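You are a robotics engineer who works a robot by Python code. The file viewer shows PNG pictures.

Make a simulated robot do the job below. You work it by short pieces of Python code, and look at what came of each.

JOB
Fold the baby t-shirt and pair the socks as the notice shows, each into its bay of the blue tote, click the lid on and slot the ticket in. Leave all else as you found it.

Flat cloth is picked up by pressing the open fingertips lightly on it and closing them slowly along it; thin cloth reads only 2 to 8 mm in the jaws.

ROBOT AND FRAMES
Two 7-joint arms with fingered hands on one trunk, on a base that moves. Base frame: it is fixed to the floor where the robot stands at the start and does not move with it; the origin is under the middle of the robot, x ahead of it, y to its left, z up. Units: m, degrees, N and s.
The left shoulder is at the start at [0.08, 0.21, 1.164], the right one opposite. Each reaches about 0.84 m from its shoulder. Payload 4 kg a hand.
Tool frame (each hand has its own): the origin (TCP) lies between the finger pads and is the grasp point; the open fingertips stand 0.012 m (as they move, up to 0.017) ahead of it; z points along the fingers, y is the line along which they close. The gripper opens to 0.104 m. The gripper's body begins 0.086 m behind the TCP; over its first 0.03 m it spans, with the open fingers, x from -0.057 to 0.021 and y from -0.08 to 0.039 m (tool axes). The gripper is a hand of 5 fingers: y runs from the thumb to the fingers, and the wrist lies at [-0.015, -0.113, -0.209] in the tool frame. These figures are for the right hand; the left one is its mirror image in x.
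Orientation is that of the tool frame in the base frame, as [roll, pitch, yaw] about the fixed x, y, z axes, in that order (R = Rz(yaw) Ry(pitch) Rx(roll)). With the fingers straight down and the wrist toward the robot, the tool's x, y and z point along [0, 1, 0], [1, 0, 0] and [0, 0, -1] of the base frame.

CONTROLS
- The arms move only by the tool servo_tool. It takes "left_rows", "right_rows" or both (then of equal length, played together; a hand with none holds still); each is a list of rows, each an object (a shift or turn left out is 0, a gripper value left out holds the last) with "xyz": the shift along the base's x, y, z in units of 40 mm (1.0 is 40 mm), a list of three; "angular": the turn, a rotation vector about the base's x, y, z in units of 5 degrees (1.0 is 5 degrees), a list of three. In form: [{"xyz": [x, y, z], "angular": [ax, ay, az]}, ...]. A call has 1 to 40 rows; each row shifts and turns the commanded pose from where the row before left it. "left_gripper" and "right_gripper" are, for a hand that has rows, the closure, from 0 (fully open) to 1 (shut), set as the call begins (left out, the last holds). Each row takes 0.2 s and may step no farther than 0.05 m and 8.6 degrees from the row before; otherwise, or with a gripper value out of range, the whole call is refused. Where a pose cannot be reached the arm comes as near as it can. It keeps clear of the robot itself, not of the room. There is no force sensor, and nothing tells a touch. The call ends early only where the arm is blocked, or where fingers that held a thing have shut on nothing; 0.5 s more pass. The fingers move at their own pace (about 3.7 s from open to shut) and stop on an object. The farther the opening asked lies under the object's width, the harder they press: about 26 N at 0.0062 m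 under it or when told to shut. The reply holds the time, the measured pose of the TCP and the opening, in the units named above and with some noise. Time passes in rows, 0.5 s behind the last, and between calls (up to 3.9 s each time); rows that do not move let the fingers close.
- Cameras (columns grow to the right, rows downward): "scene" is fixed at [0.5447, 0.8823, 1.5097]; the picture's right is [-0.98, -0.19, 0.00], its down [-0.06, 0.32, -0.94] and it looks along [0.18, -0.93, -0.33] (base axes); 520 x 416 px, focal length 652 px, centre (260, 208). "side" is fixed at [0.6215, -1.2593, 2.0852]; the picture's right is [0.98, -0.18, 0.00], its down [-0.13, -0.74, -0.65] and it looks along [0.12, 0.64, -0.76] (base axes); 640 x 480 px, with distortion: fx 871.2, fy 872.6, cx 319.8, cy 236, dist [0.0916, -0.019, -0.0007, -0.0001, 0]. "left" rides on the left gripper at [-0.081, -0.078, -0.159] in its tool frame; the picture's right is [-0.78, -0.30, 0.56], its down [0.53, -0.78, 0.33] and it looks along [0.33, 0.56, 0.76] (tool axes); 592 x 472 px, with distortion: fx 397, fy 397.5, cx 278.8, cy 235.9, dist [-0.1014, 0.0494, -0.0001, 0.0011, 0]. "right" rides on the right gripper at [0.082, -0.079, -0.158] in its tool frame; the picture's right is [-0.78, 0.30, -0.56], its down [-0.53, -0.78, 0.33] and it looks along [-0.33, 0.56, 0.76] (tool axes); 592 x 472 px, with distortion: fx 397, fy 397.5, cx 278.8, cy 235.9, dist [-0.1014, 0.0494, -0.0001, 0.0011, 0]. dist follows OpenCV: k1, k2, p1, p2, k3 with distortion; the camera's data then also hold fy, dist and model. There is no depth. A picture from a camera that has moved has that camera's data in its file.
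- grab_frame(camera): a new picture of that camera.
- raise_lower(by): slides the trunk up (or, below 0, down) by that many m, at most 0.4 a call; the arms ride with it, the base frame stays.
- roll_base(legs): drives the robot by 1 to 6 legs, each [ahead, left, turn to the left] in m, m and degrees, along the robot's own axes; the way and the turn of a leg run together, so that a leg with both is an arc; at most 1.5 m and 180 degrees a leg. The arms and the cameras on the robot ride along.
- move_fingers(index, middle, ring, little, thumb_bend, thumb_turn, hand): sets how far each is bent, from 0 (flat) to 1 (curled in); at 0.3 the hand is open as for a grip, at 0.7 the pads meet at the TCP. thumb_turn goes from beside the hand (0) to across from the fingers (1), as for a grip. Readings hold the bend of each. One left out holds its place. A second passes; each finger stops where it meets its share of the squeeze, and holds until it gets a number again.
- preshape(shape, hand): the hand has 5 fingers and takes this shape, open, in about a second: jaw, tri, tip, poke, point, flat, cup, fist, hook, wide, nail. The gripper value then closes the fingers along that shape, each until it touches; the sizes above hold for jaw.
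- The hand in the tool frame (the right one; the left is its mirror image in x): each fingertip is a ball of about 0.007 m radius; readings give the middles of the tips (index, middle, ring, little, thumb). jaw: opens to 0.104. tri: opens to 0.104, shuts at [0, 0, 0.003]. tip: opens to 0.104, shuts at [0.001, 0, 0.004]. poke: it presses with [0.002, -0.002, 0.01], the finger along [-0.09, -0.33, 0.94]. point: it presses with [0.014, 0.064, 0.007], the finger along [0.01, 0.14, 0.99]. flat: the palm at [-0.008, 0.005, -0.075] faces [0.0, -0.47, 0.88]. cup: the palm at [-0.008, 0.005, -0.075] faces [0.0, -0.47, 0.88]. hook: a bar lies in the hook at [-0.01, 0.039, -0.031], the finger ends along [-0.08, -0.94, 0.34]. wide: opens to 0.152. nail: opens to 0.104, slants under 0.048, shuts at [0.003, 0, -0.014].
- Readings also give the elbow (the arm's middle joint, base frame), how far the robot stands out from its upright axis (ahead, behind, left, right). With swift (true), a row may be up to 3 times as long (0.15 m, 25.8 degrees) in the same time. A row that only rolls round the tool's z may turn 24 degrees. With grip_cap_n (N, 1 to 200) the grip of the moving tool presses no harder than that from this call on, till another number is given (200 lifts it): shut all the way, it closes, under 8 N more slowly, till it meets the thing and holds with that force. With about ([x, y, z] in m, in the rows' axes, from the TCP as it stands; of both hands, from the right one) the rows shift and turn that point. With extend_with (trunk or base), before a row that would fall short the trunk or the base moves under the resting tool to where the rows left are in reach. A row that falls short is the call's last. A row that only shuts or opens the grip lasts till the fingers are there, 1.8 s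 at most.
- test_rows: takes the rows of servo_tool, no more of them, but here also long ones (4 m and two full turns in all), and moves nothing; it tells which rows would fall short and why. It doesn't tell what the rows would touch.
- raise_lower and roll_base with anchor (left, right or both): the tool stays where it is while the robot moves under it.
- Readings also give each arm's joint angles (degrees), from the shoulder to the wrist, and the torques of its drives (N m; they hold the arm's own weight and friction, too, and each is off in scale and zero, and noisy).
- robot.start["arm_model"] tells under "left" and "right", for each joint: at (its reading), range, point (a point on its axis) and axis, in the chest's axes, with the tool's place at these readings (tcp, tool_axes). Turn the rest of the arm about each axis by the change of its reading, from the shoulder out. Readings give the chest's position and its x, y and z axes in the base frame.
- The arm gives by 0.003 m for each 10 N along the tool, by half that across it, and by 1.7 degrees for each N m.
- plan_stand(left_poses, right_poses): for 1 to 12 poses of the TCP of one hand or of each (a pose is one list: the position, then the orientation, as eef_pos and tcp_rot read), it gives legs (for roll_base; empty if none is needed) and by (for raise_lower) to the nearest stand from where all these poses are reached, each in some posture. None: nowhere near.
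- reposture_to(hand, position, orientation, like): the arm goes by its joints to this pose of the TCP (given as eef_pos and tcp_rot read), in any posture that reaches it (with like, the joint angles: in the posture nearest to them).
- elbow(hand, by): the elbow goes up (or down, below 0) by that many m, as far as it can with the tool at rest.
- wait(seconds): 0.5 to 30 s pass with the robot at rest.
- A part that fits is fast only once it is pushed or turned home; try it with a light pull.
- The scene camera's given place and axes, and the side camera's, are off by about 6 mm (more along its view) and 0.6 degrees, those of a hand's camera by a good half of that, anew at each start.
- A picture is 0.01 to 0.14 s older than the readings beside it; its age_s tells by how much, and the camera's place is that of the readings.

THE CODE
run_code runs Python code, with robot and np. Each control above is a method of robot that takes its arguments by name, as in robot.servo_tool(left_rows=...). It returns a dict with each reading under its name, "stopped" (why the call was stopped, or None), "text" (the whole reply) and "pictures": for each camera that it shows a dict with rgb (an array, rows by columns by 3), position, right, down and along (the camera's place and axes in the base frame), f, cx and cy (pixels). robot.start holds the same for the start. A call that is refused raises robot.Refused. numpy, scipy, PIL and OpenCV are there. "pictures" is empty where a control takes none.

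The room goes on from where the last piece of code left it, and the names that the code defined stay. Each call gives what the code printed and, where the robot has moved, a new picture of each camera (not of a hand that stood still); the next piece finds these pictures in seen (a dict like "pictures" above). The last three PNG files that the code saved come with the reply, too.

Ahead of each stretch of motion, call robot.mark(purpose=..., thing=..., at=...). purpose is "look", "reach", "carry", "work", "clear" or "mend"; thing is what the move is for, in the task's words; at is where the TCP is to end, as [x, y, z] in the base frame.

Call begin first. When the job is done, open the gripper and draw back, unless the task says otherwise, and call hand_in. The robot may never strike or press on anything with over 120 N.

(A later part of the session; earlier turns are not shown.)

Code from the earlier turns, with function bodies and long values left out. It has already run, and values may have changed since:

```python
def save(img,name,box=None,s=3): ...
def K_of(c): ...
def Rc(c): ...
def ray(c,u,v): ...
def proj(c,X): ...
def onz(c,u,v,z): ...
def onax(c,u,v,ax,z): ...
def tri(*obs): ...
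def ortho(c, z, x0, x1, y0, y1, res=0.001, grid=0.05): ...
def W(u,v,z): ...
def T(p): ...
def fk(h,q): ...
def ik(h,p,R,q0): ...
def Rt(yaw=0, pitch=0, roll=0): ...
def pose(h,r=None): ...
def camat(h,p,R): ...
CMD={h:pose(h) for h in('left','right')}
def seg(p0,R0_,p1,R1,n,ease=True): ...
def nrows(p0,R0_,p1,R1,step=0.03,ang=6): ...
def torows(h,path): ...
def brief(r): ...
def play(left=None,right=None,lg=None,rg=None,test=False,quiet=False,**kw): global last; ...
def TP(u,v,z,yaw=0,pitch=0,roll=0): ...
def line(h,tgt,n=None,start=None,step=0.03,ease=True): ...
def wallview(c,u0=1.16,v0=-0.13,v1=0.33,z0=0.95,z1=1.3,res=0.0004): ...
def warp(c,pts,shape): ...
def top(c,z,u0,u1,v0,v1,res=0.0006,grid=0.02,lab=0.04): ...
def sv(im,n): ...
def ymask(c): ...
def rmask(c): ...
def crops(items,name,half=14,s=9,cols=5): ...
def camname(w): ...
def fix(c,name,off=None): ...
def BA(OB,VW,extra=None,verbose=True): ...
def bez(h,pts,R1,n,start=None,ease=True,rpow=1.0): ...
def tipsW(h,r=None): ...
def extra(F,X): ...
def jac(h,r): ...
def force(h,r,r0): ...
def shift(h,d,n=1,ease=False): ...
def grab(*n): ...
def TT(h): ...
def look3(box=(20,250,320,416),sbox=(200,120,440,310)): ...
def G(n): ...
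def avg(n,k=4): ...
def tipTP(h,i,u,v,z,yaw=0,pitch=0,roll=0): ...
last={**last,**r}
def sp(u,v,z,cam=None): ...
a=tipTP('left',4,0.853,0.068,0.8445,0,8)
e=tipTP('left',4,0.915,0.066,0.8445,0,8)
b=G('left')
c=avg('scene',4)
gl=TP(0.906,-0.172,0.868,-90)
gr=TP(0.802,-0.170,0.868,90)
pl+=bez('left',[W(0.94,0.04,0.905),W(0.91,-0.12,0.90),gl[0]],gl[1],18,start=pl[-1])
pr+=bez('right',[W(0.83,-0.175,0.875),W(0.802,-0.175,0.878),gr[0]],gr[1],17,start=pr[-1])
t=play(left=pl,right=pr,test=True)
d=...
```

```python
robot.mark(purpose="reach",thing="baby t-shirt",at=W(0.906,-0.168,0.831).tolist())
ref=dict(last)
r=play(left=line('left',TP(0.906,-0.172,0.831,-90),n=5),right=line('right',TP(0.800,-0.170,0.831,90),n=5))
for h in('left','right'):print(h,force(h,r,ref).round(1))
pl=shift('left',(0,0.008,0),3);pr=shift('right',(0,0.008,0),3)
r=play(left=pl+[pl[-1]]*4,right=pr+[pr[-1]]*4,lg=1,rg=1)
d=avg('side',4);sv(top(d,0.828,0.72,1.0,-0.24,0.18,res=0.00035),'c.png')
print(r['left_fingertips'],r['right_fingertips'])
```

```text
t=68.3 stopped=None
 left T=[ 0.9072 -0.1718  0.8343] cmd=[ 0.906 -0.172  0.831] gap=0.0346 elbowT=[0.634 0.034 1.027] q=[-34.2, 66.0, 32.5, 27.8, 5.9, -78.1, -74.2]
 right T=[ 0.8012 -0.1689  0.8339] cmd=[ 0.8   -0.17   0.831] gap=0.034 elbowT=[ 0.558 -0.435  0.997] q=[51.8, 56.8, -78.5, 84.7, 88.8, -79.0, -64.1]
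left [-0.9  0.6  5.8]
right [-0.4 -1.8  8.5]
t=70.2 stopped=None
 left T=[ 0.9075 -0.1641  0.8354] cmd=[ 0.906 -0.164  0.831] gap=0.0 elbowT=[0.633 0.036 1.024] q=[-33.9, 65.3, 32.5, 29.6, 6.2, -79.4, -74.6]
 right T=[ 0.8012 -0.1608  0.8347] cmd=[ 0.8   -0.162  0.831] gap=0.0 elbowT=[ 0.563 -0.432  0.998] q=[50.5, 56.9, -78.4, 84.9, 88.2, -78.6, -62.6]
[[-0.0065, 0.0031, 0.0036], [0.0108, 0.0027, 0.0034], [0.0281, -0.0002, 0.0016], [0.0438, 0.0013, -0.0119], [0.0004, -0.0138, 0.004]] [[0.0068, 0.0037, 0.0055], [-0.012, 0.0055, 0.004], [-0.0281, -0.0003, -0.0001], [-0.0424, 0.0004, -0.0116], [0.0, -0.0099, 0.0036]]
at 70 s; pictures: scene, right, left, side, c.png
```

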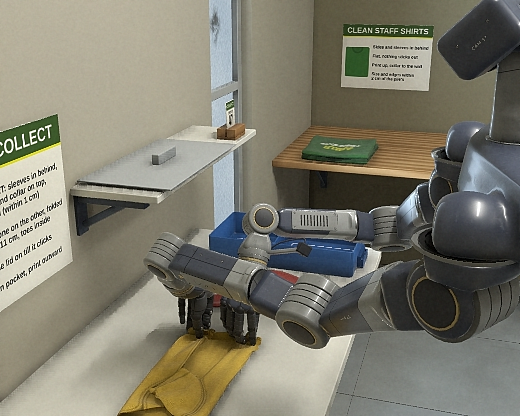

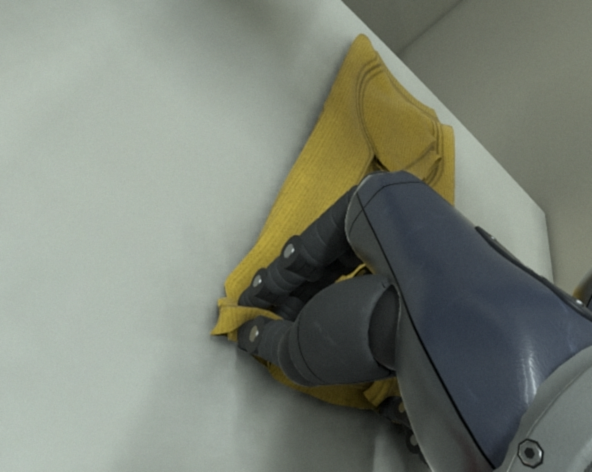

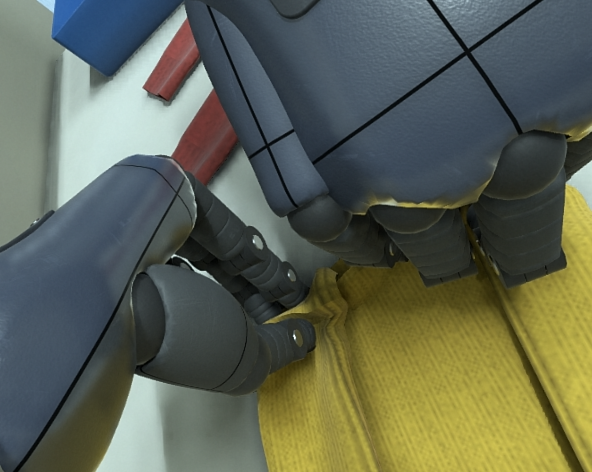

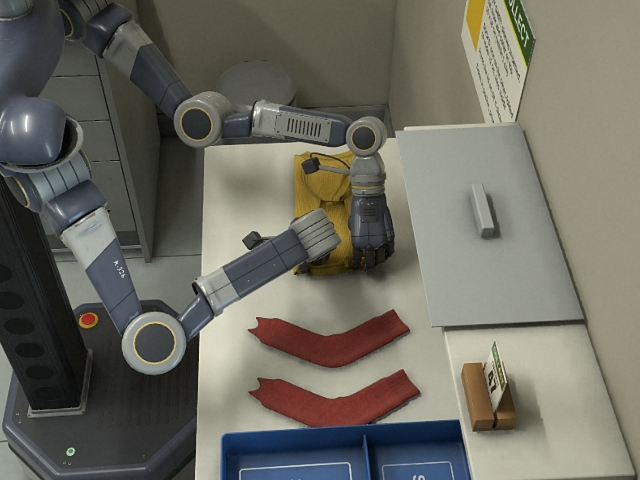

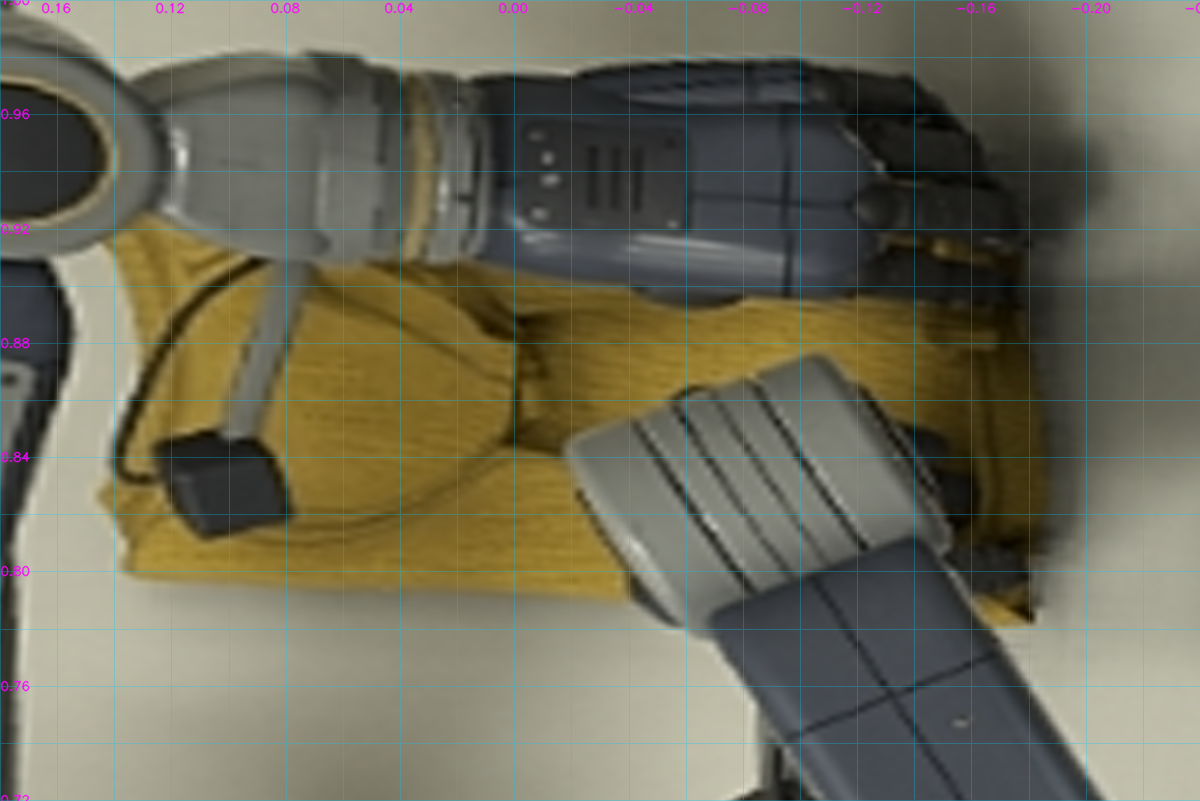

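```python
robot.mark(purpose="work",thing="baby t-shirt",at=W(0.917,0.068,0.864).tolist())
def arc(u0,u1,v0):
    return [W(u0,v0+0.015,0.90),W((u0+u1)/2,-0.04,0.965),W(u1,0.058,0.92),W(u1,0.068,0.864)]
pl=bez('left',arc(0.906,0.917,-0.164),TP(0,0,0,-90,18)[1],22)
pr=bez('right',arc(0.800,0.809,-0.162),TP(0,0,0,90,-10)[1],22)
print([T(p).round(3).tolist() for p,R in pl[::2]])
t=play(left=pl,right=pr,test=True)
if 'every row is in reach' in t['text']:
    r=play(left=pl,right=pr)
    d=avg('side',4);sv(top(d,0.832,0.72,1.0,-0.24,0.18,res=0.00035),'c.png')
    save(avg('scene')['rgb'],'b.png',(60,280,300,416),5)
```

```text
[[0.906, -0.162, 0.838], [0.906, -0.154, 0.856], [0.907, -0.139, 0.876], [0.908, -0.114, 0.897], [0.91, -0.081, 0.914], [0.912, -0.044, 0.923], [0.913, -0.007, 0.922], [0.915, 0.024, 0.913], [0.916, 0.047, 0.899], [0.917, 0.06, 0.884], [0.917, 0.067, 0.87]]
every row is in reach
left fingertips at the last pose, as now bent (base frame): [[0.914, -0.037, 0.86], [0.932, -0.038, 0.861], [0.948, -0.036, 0.863], [0.963, -0.035, 0.876], [0.92, -0.022, 0.856]]
right fingertips at the last pose, as now bent (base frame): [[0.806, -0.017, 0.858], [0.826, -0.017, 0.859], [0.841, -0.024, 0.864], [0.855, -0.023, 0.876], [0.812, -0.032, 0.862]]
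t=75.9 stopped=None
 left T=[0.9184 0.0688 0.8638] cmd=[0.917 0.068 0.864] gap=0.0 elbowT=[0.654 0.129 0.988] q=[-11.9, 56.8, 44.3, 48.4, 18.6, -108.8, -97.5]
 right T=[0.8109 0.0693 0.8641] cmd=[0.809 0.068 0.864] gap=0.0 elbowT=[ 0.698 -0.278  1.062] q=[6.3, 70.7, -78.1, 70.9, 80.8, -70.7, -30.2]
at 76 s; pictures: scene, right, left, side, c.png, b.png
```

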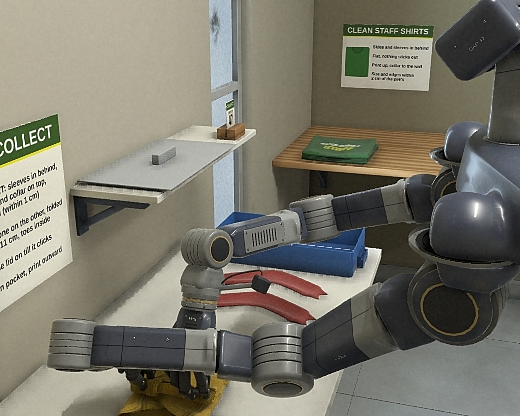

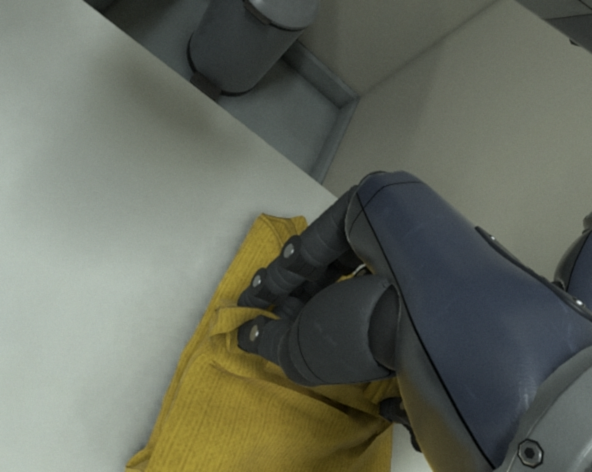

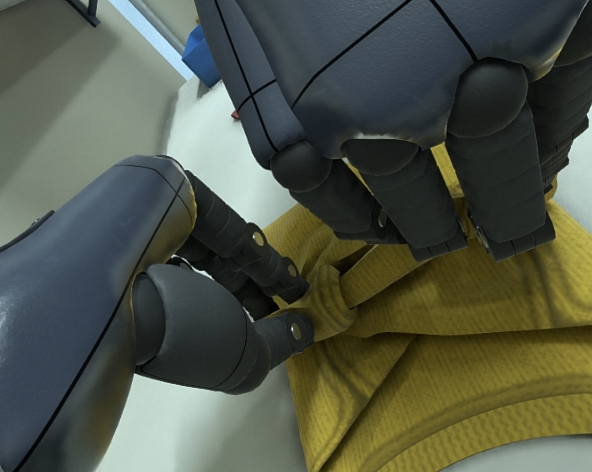

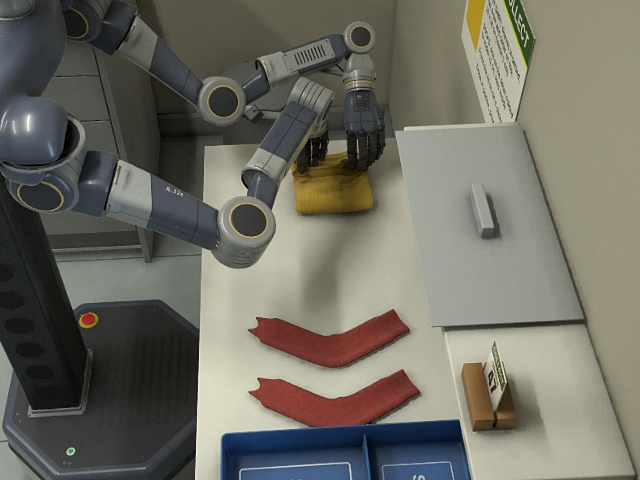

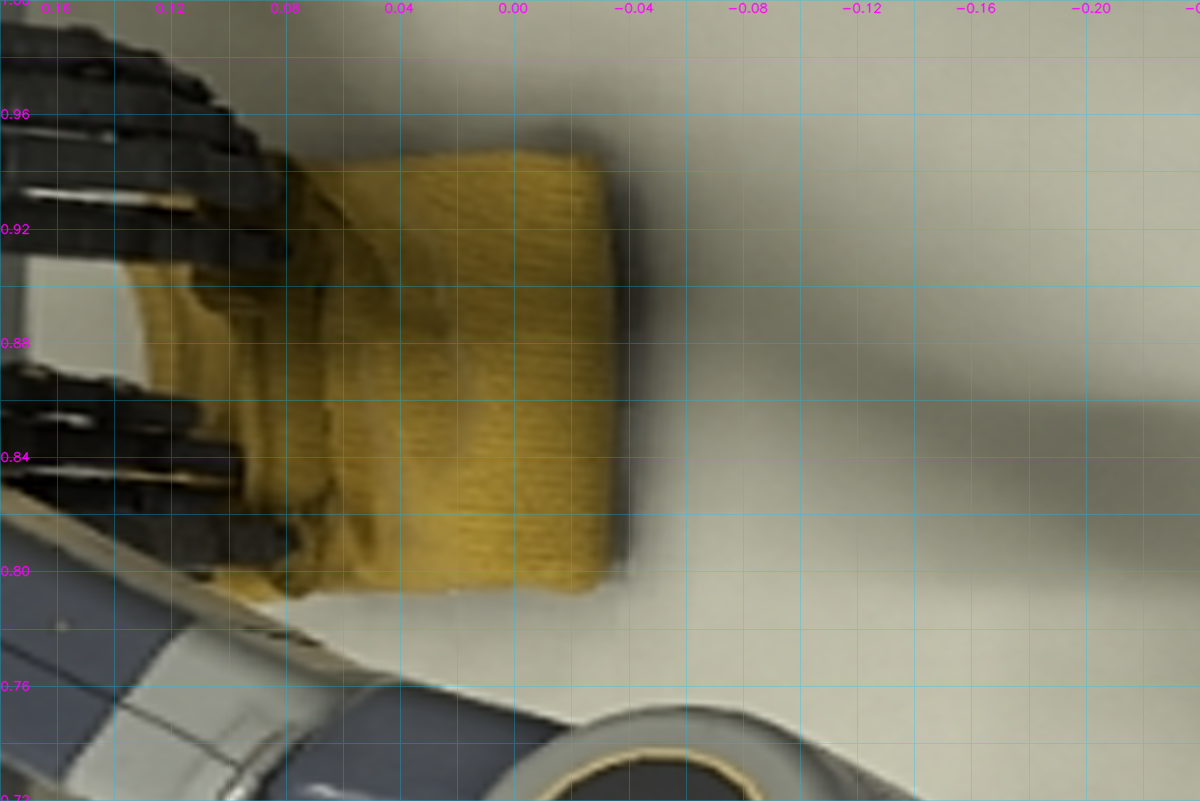

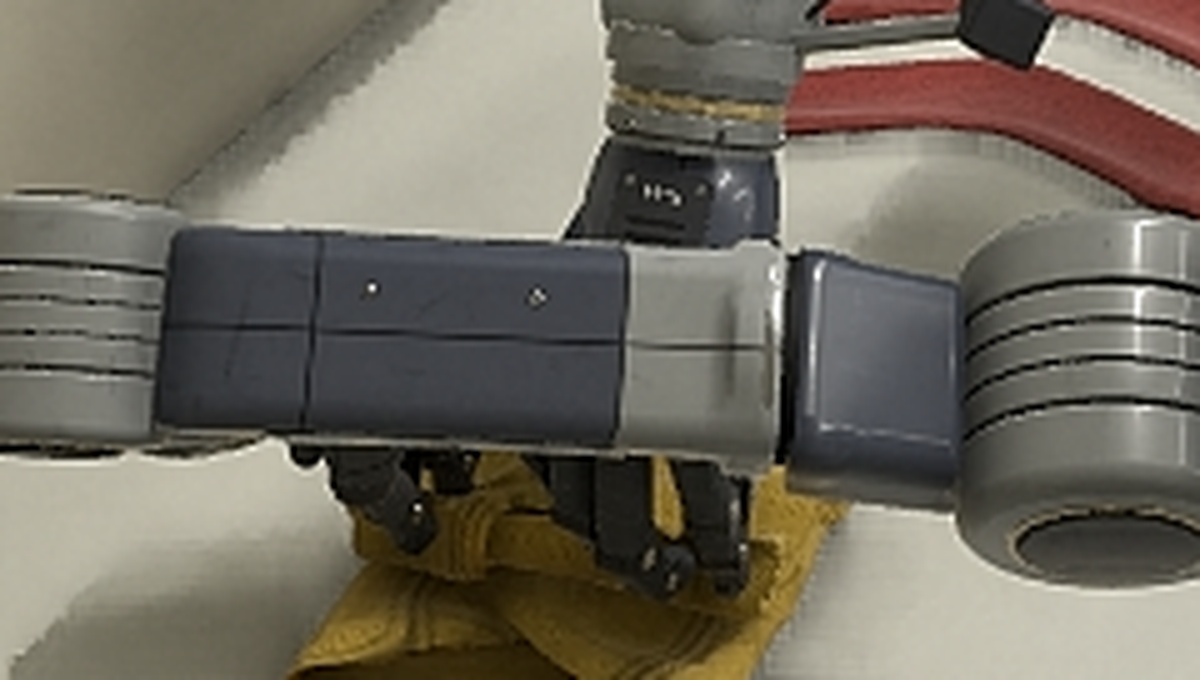

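```python
a,b=G('left'),G('right')
print('collar near',T(onz(b,262,213,0.823)),'fold corner',T(onz(b,126,467,0.828)))
robot.mark(purpose="work",thing="baby t-shirt",at=W(0.915,0.158,0.861).tolist())
a1=TP(0.916,0.088,0.863,-90,6);a2=TP(0.914,0.158,0.860,-90,-2)
b1=TP(0.810,0.088,0.863,90,0);b2=TP(0.812,0.158,0.862,90,6)
pl=line('left',a1,n=6,ease=False)+line('left',a2,n=9,start=a1,ease=False)
pr=line('right',b1,n=6,ease=False)+line('right',b2,n=9,start=b1,ease=False)
t=play(left=pl,right=pr,test=True)
if 'every row is in reach' in t['text']:
    r=play(left=pl,right=pr,lg=0.66,rg=0.66)
    d=avg('side',4);sv(top(d,0.832,0.72,1.0,-0.14,0.24,res=0.00035),'c.png')
    save(avg('scene')['rgb'],'b.png',(60,280,300,416),5)
```

```text
collar near [0.7998 0.1356 0.823 ] fold corner [ 0.7944 -0.0201  0.828 ]
every row is in reach
left fingertips at the last pose, as now bent (base frame): [[0.919, 0.052, 0.855], [0.938, 0.052, 0.856], [0.955, 0.054, 0.859], [0.969, 0.051, 0.872], [0.927, 0.068, 0.857]]
right fingertips at the last pose, as now bent (base frame): [[0.819, 0.073, 0.857], [0.839, 0.073, 0.858], [0.854, 0.065, 0.862], [0.868, 0.063, 0.874], [0.825, 0.058, 0.857]]
t=80.0 stopped=None
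 left T=[0.915  0.1591 0.8603] cmd=[0.914 0.158 0.86 ] gap=0.0348 elbowT=[0.66  0.156 0.988] q=[-6.1, 57.2, 32.9, 52.7, 7.7, -112.3, -98.8]
 right T=[0.8132 0.1583 0.8617] cmd=[0.812 0.158 0.862] gap=0.037 elbowT=[ 0.689 -0.243  1.032] q=[-0.7, 64.8, -72.1, 63.8, 83.7, -57.3, -37.3]
at 80 s; pictures: scene, right, left, side, c.png, b.png
```

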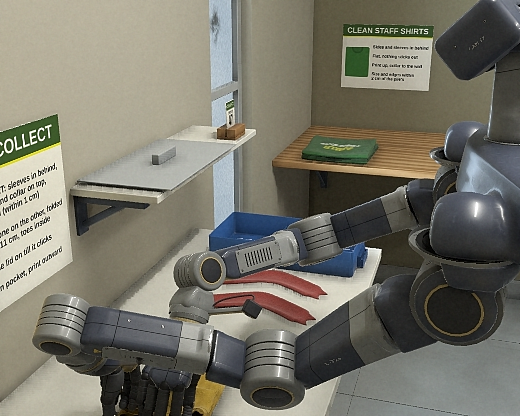

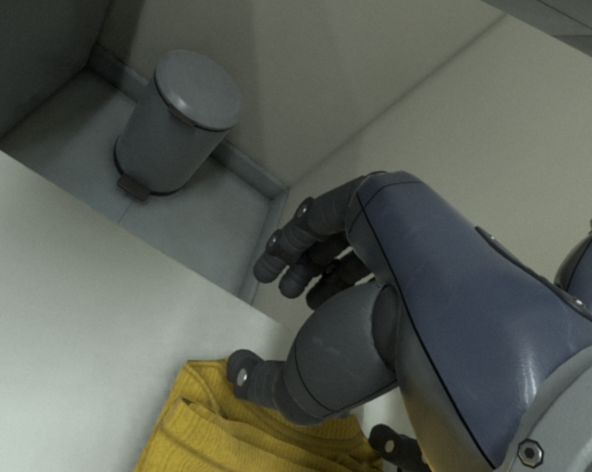

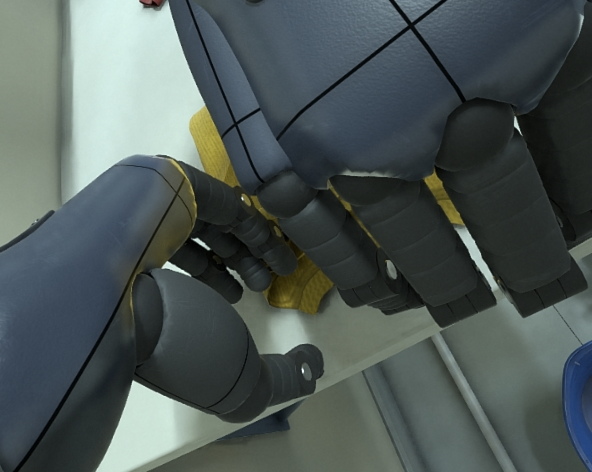

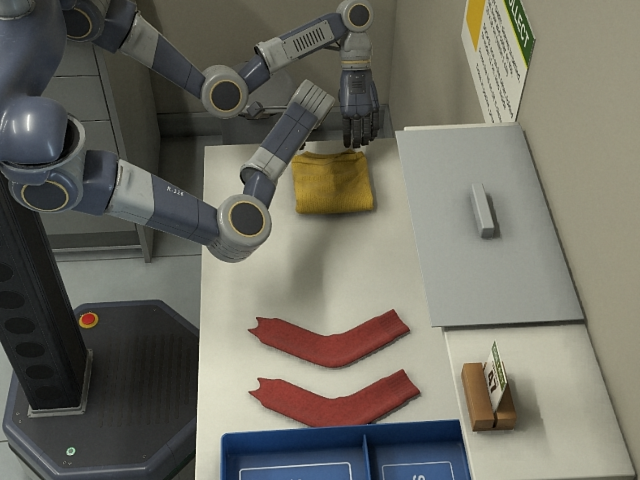

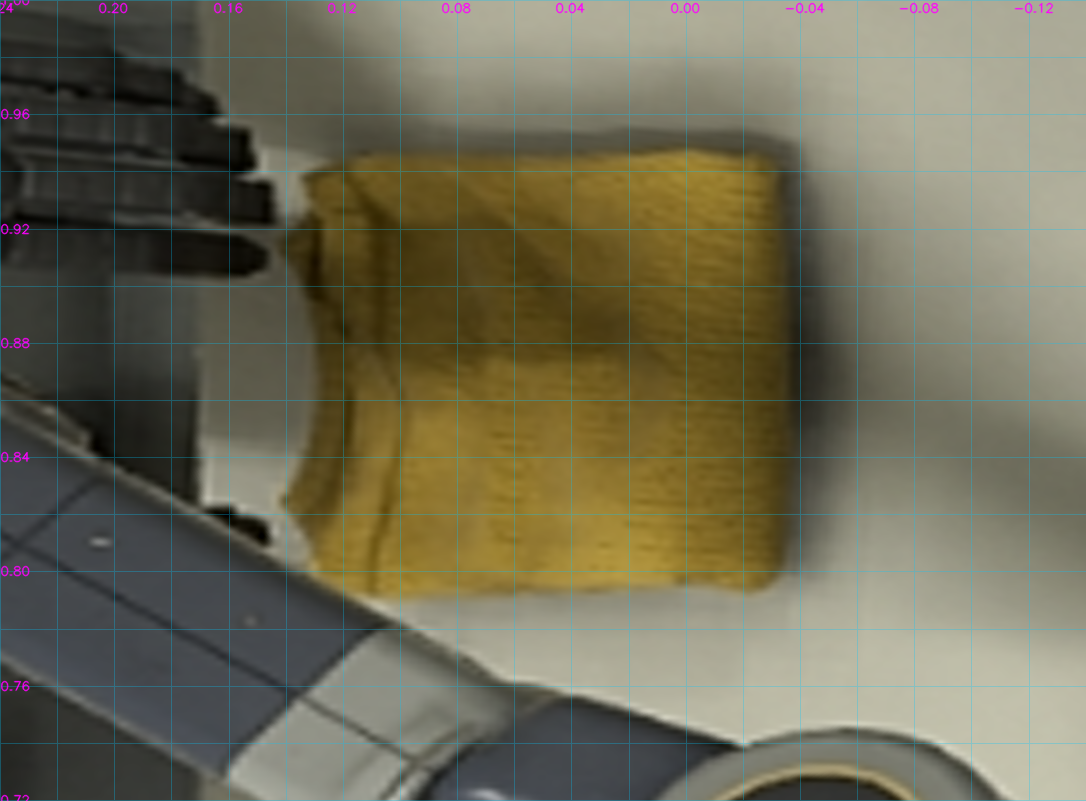

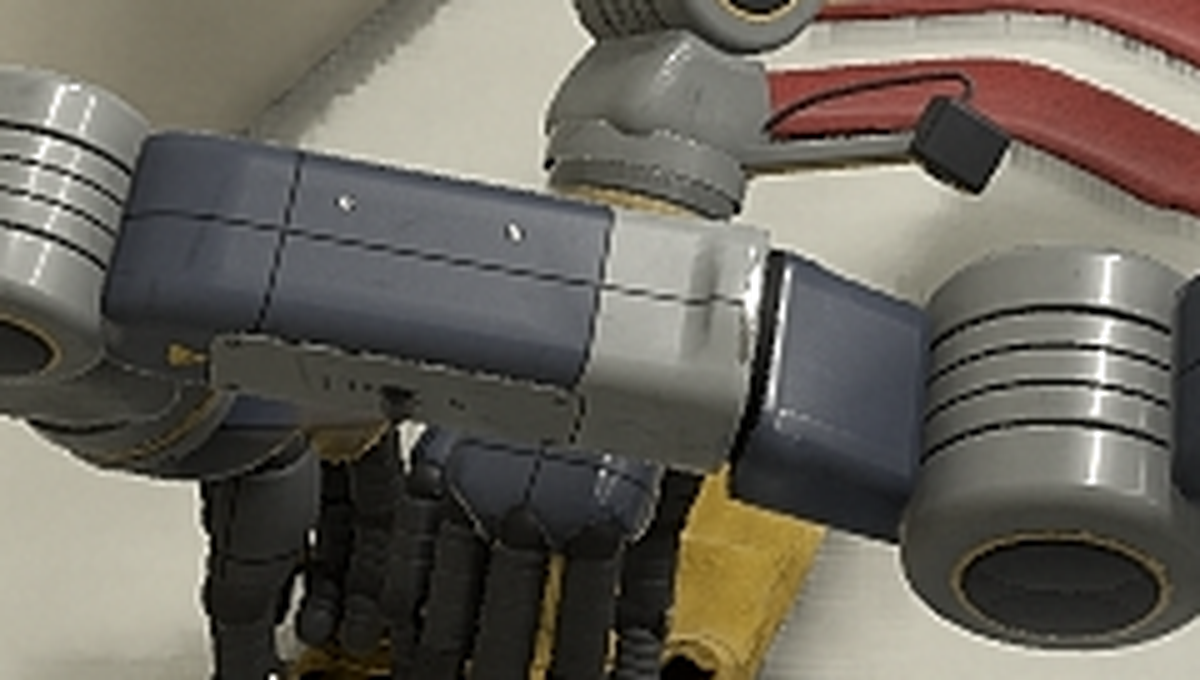

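```python
robot.mark(purpose="reach",thing="baby t-shirt",at=W(0.866,-0.015,0.868).tolist())
pr=bez('right',[W(0.815,0.15,0.895),W(0.85,0.02,0.90),W(0.866,-0.015,0.870)],TP(0,0,0,90,1)[1],12)
pl=bez('left',[W(0.915,0.19,0.90),W(0.88,0.20,0.94),W(0.78,0.17,0.95)],TP(0,0,0,-55,0)[1],12)
t=play(left=pl,right=pr,test=True)
if 'every row is in reach' in t['text']:
    r=play(left=pl,right=pr,rg=0.63)
    a,b=G('left'),G('right')
    sv(top(a,0.83,0.74,1.0,-0.10,0.2,res=0.0003),'a.png');sv(top(b,0.83,0.74,1.0,-0.10,0.2,res=0.0003),'b.png')
```

```text
every row is in reach
left fingertips at the last pose, as now bent (base frame): [[0.802, 0.059, 0.946], [0.817, 0.067, 0.946], [0.831, 0.075, 0.95], [0.846, 0.081, 0.962], [0.783, 0.106, 0.947]]
right fingertips at the last pose, as now bent (base frame): [[0.857, -0.085, 0.866], [0.874, -0.086, 0.866], [0.891, -0.088, 0.87], [0.906, -0.088, 0.882], [0.858, -0.136, 0.867]]
t=82.8 stopped=None
 left T=[0.7805 0.1707 0.9506] cmd=[0.78 0.17 0.95] gap=0.0348 elbowT=[0.558 0.275 0.912] q=[28.5, 36.3, -17.5, 108.8, 50.2, -115.5, -33.7]
 right T=[ 0.8673 -0.0151  0.8698] cmd=[ 0.866 -0.015  0.87 ] gap=0.0389 elbowT=[ 0.666 -0.34   1.034] q=[20.6, 65.3, -70.7, 67.2, 89.3, -71.9, -52.7]
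at 83 s; pictures: scene, right, left, side, a.png, b.png
```

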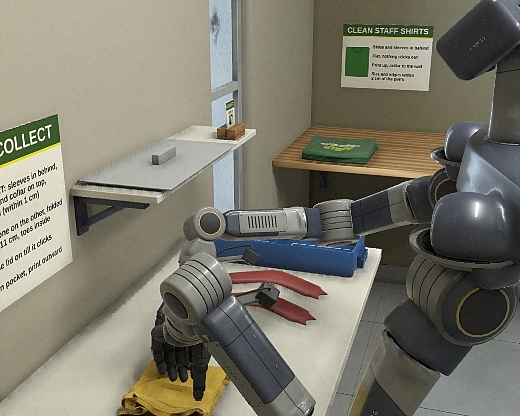

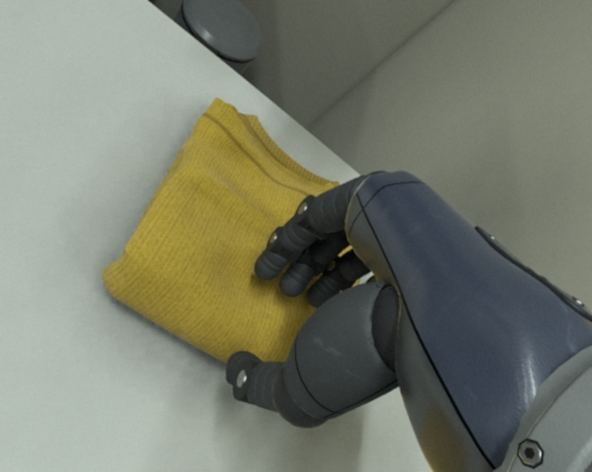

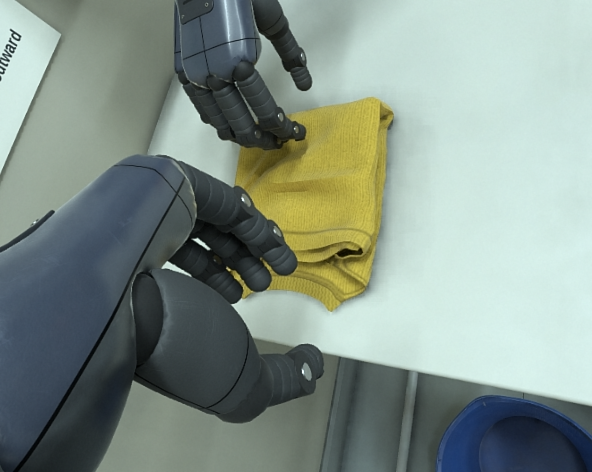

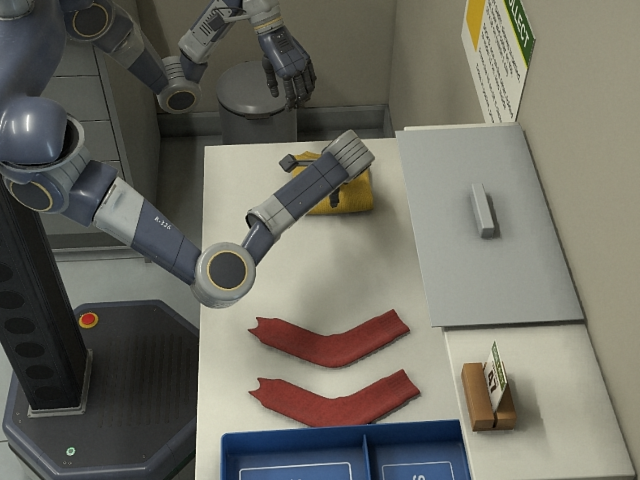

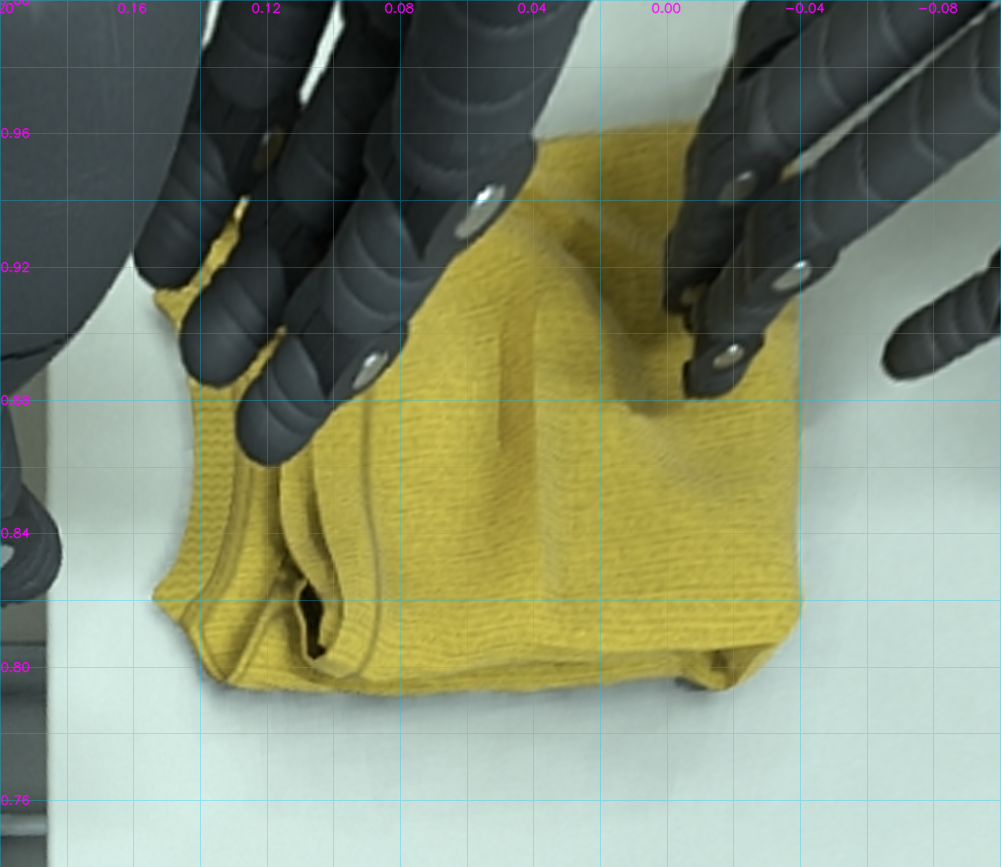

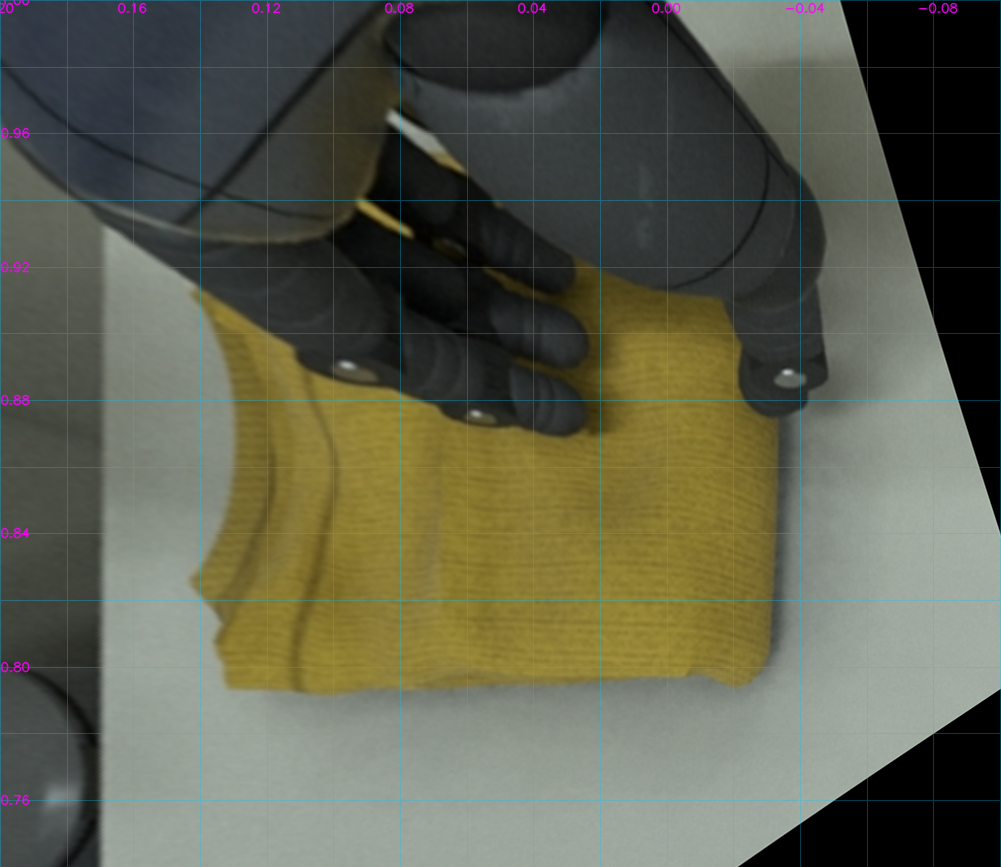

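```python
robot.mark(purpose="reach",thing="baby t-shirt",at=W(0.866,-0.007,0.831).tolist())
ref=dict(last)
r=play(right=line('right',TP(0.866,-0.015,0.8315,90,1.5),n=6))
print(force('right',r,ref).round(1))
pr=shift('right',(0,0.009,0),3)
r=play(right=pr+[pr[-1]]*5,rg=1)
print(r['right_fingertips'])
a=G('left');save(a['rgb'],'a.png',(200,40,440,320),4)
d=avg('side',4);save(d['rgb'],'b.png',(270,120,400,230),7)
```

```text
t=84.5 stopped=None
 left T=[0.7804 0.1708 0.9506] cmd=[0.78 0.17 0.95] gap=0.0348 elbowT=[0.559 0.275 0.912] q=[28.4, 36.3, -17.5, 108.5, 50.2, -115.5, -33.9]
 right T=[ 0.8673 -0.0143  0.8362] cmd=[ 0.866  -0.015   0.8315] gap=0.0392 elbowT=[ 0.658 -0.336  1.019] q=[20.5, 62.1, -72.3, 64.8, 88.6, -68.6, -56.4]
[ 0.6 -0.8  9.7]
t=86.6 stopped=None
 left T=[0.7806 0.1712 0.9506] cmd=[0.78 0.17 0.95] gap=0.0348 elbowT=[0.559 0.275 0.912] q=[28.4, 36.4, -17.5, 108.4, 50.2, -115.5, -33.9]
 right T=[ 0.8685 -0.0035  0.8373] cmd=[ 0.866  -0.006   0.8315] gap=0.0 elbowT=[ 0.662 -0.33   1.021] q=[18.8, 62.4, -72.0, 64.1, 88.3, -67.9, -55.7]
[[0.0078, 0.0059, 0.0036], [-0.011, 0.0056, 0.0039], [-0.0275, 0.0005, 0.0001], [-0.0433, 0.0017, -0.0121], [-0.0001, -0.0097, 0.0041]]
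at 88 s; pictures: scene, right, side, a.png, b.png
```

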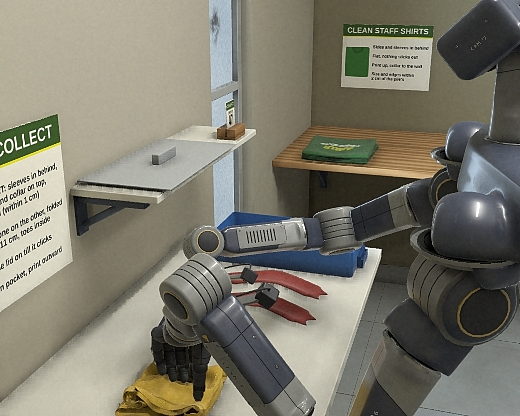

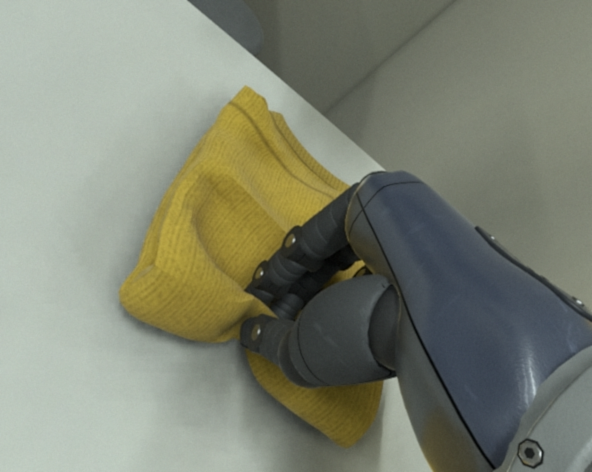

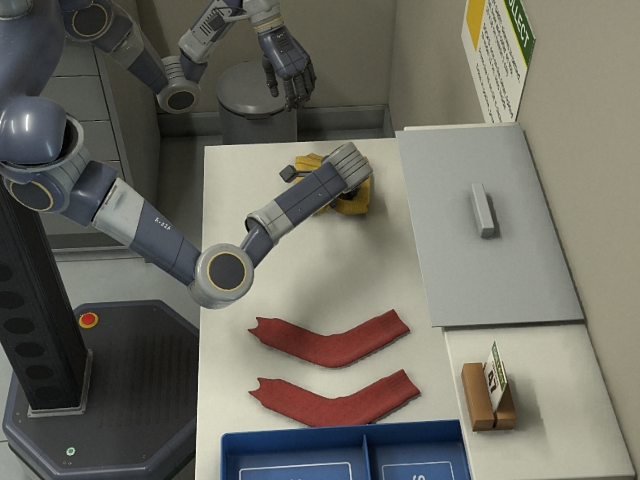

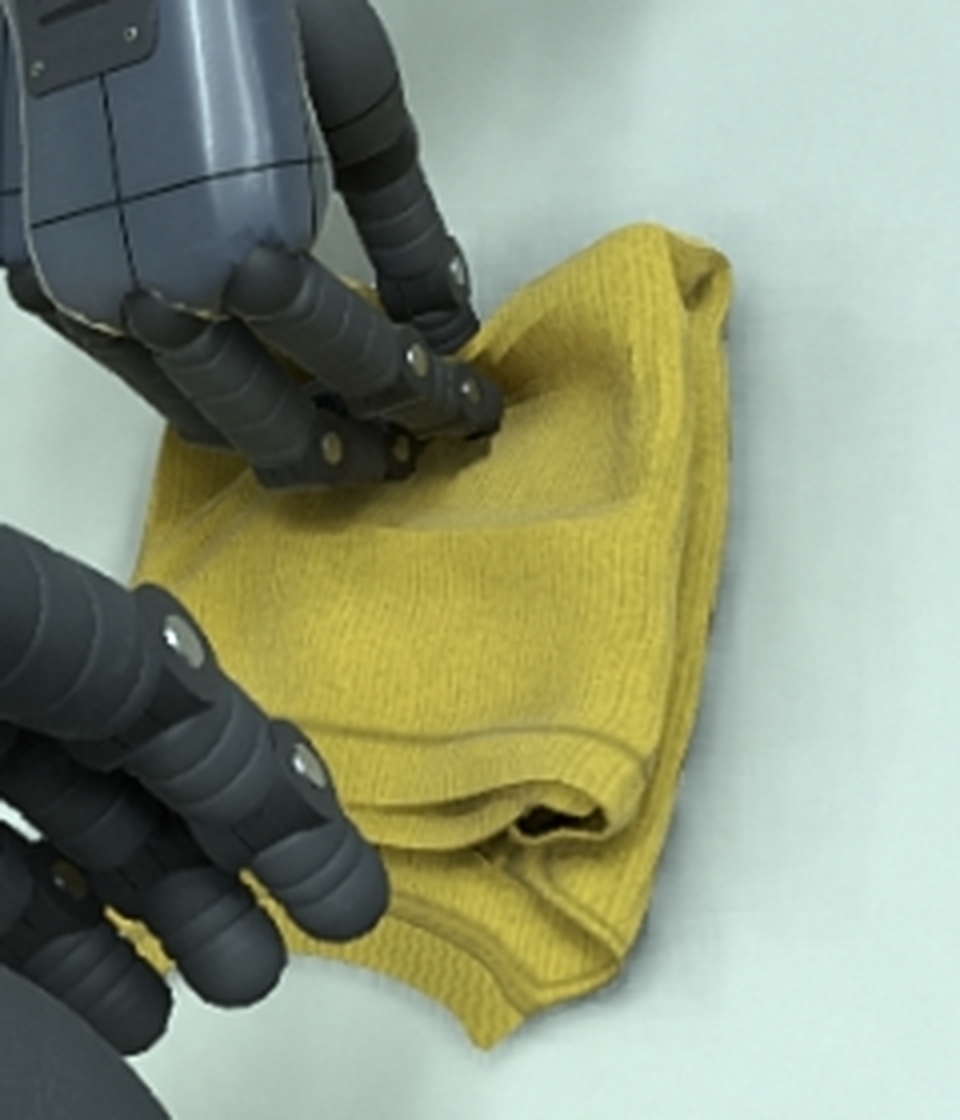

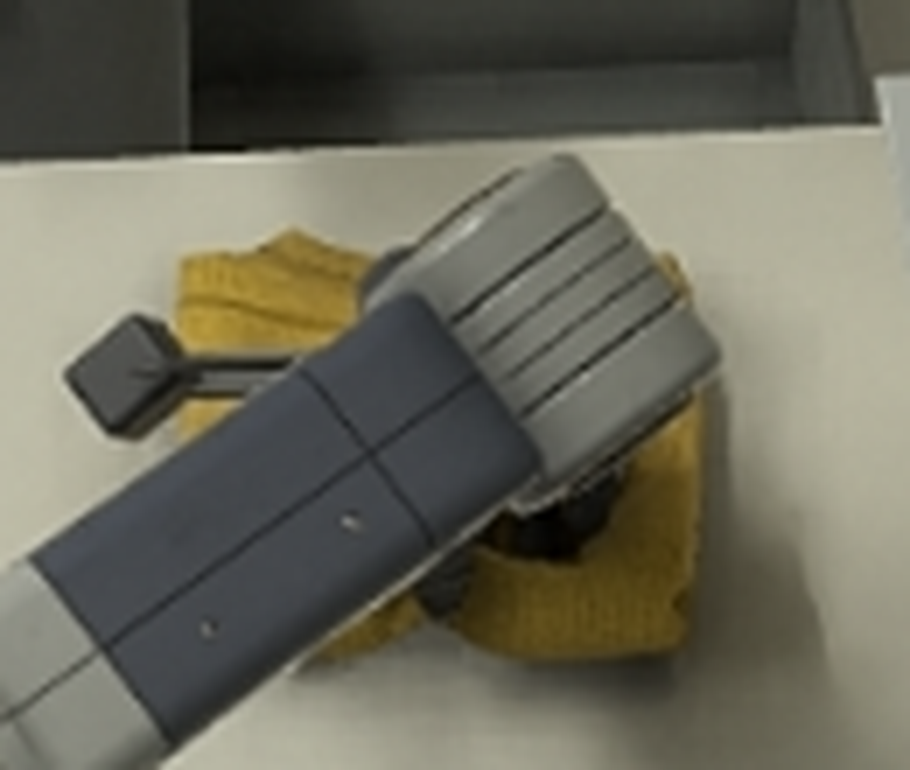

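```python
robot.mark(purpose="carry",thing="baby t-shirt",at=W(0.85,-0.03,1.03).tolist())
pr=bez('right',[W(0.866,0.0,0.90),W(0.86,0.0,0.97),W(0.85,-0.03,1.03)],TP(0,0,0,82,0)[1],16)
t=play(right=pr,test=True)
if 'every row is in reach' in t['text']:
    r=play(right=pr)
    a=G('left');save(a['rgb'],'a.png',(100,0,500,320),3)
    d=avg('side',4);save(d['rgb'],'b.png',(250,60,420,230),6)
    c=avg('scene',4);save(c['rgb'],'c.png',(100,220,300,416),5)
```

```text
every row is in reach
right fingertips at the last pose, as now bent (base frame): [[0.838, -0.116, 1.026], [0.854, -0.12, 1.026], [0.87, -0.13, 1.03], [0.885, -0.133, 1.042], [0.841, -0.131, 1.027]]
t=91.3 stopped=None
 left T=[0.7805 0.1709 0.9502] cmd=[0.78 0.17 0.95] gap=0.0348 elbowT=[0.558 0.275 0.912] q=[28.5, 36.3, -17.4, 108.7, 50.3, -115.6, -33.9]
 right T=[ 0.8516 -0.0303  1.0296] cmd=[ 0.85 -0.03  1.03] gap=0.0 elbowT=[ 0.683 -0.362  1.113] q=[23.7, 81.8, -63.0, 77.5, 94.7, -82.3, -30.8]
at 93 s; pictures: scene, right, side, a.png, b.png, c.png
```

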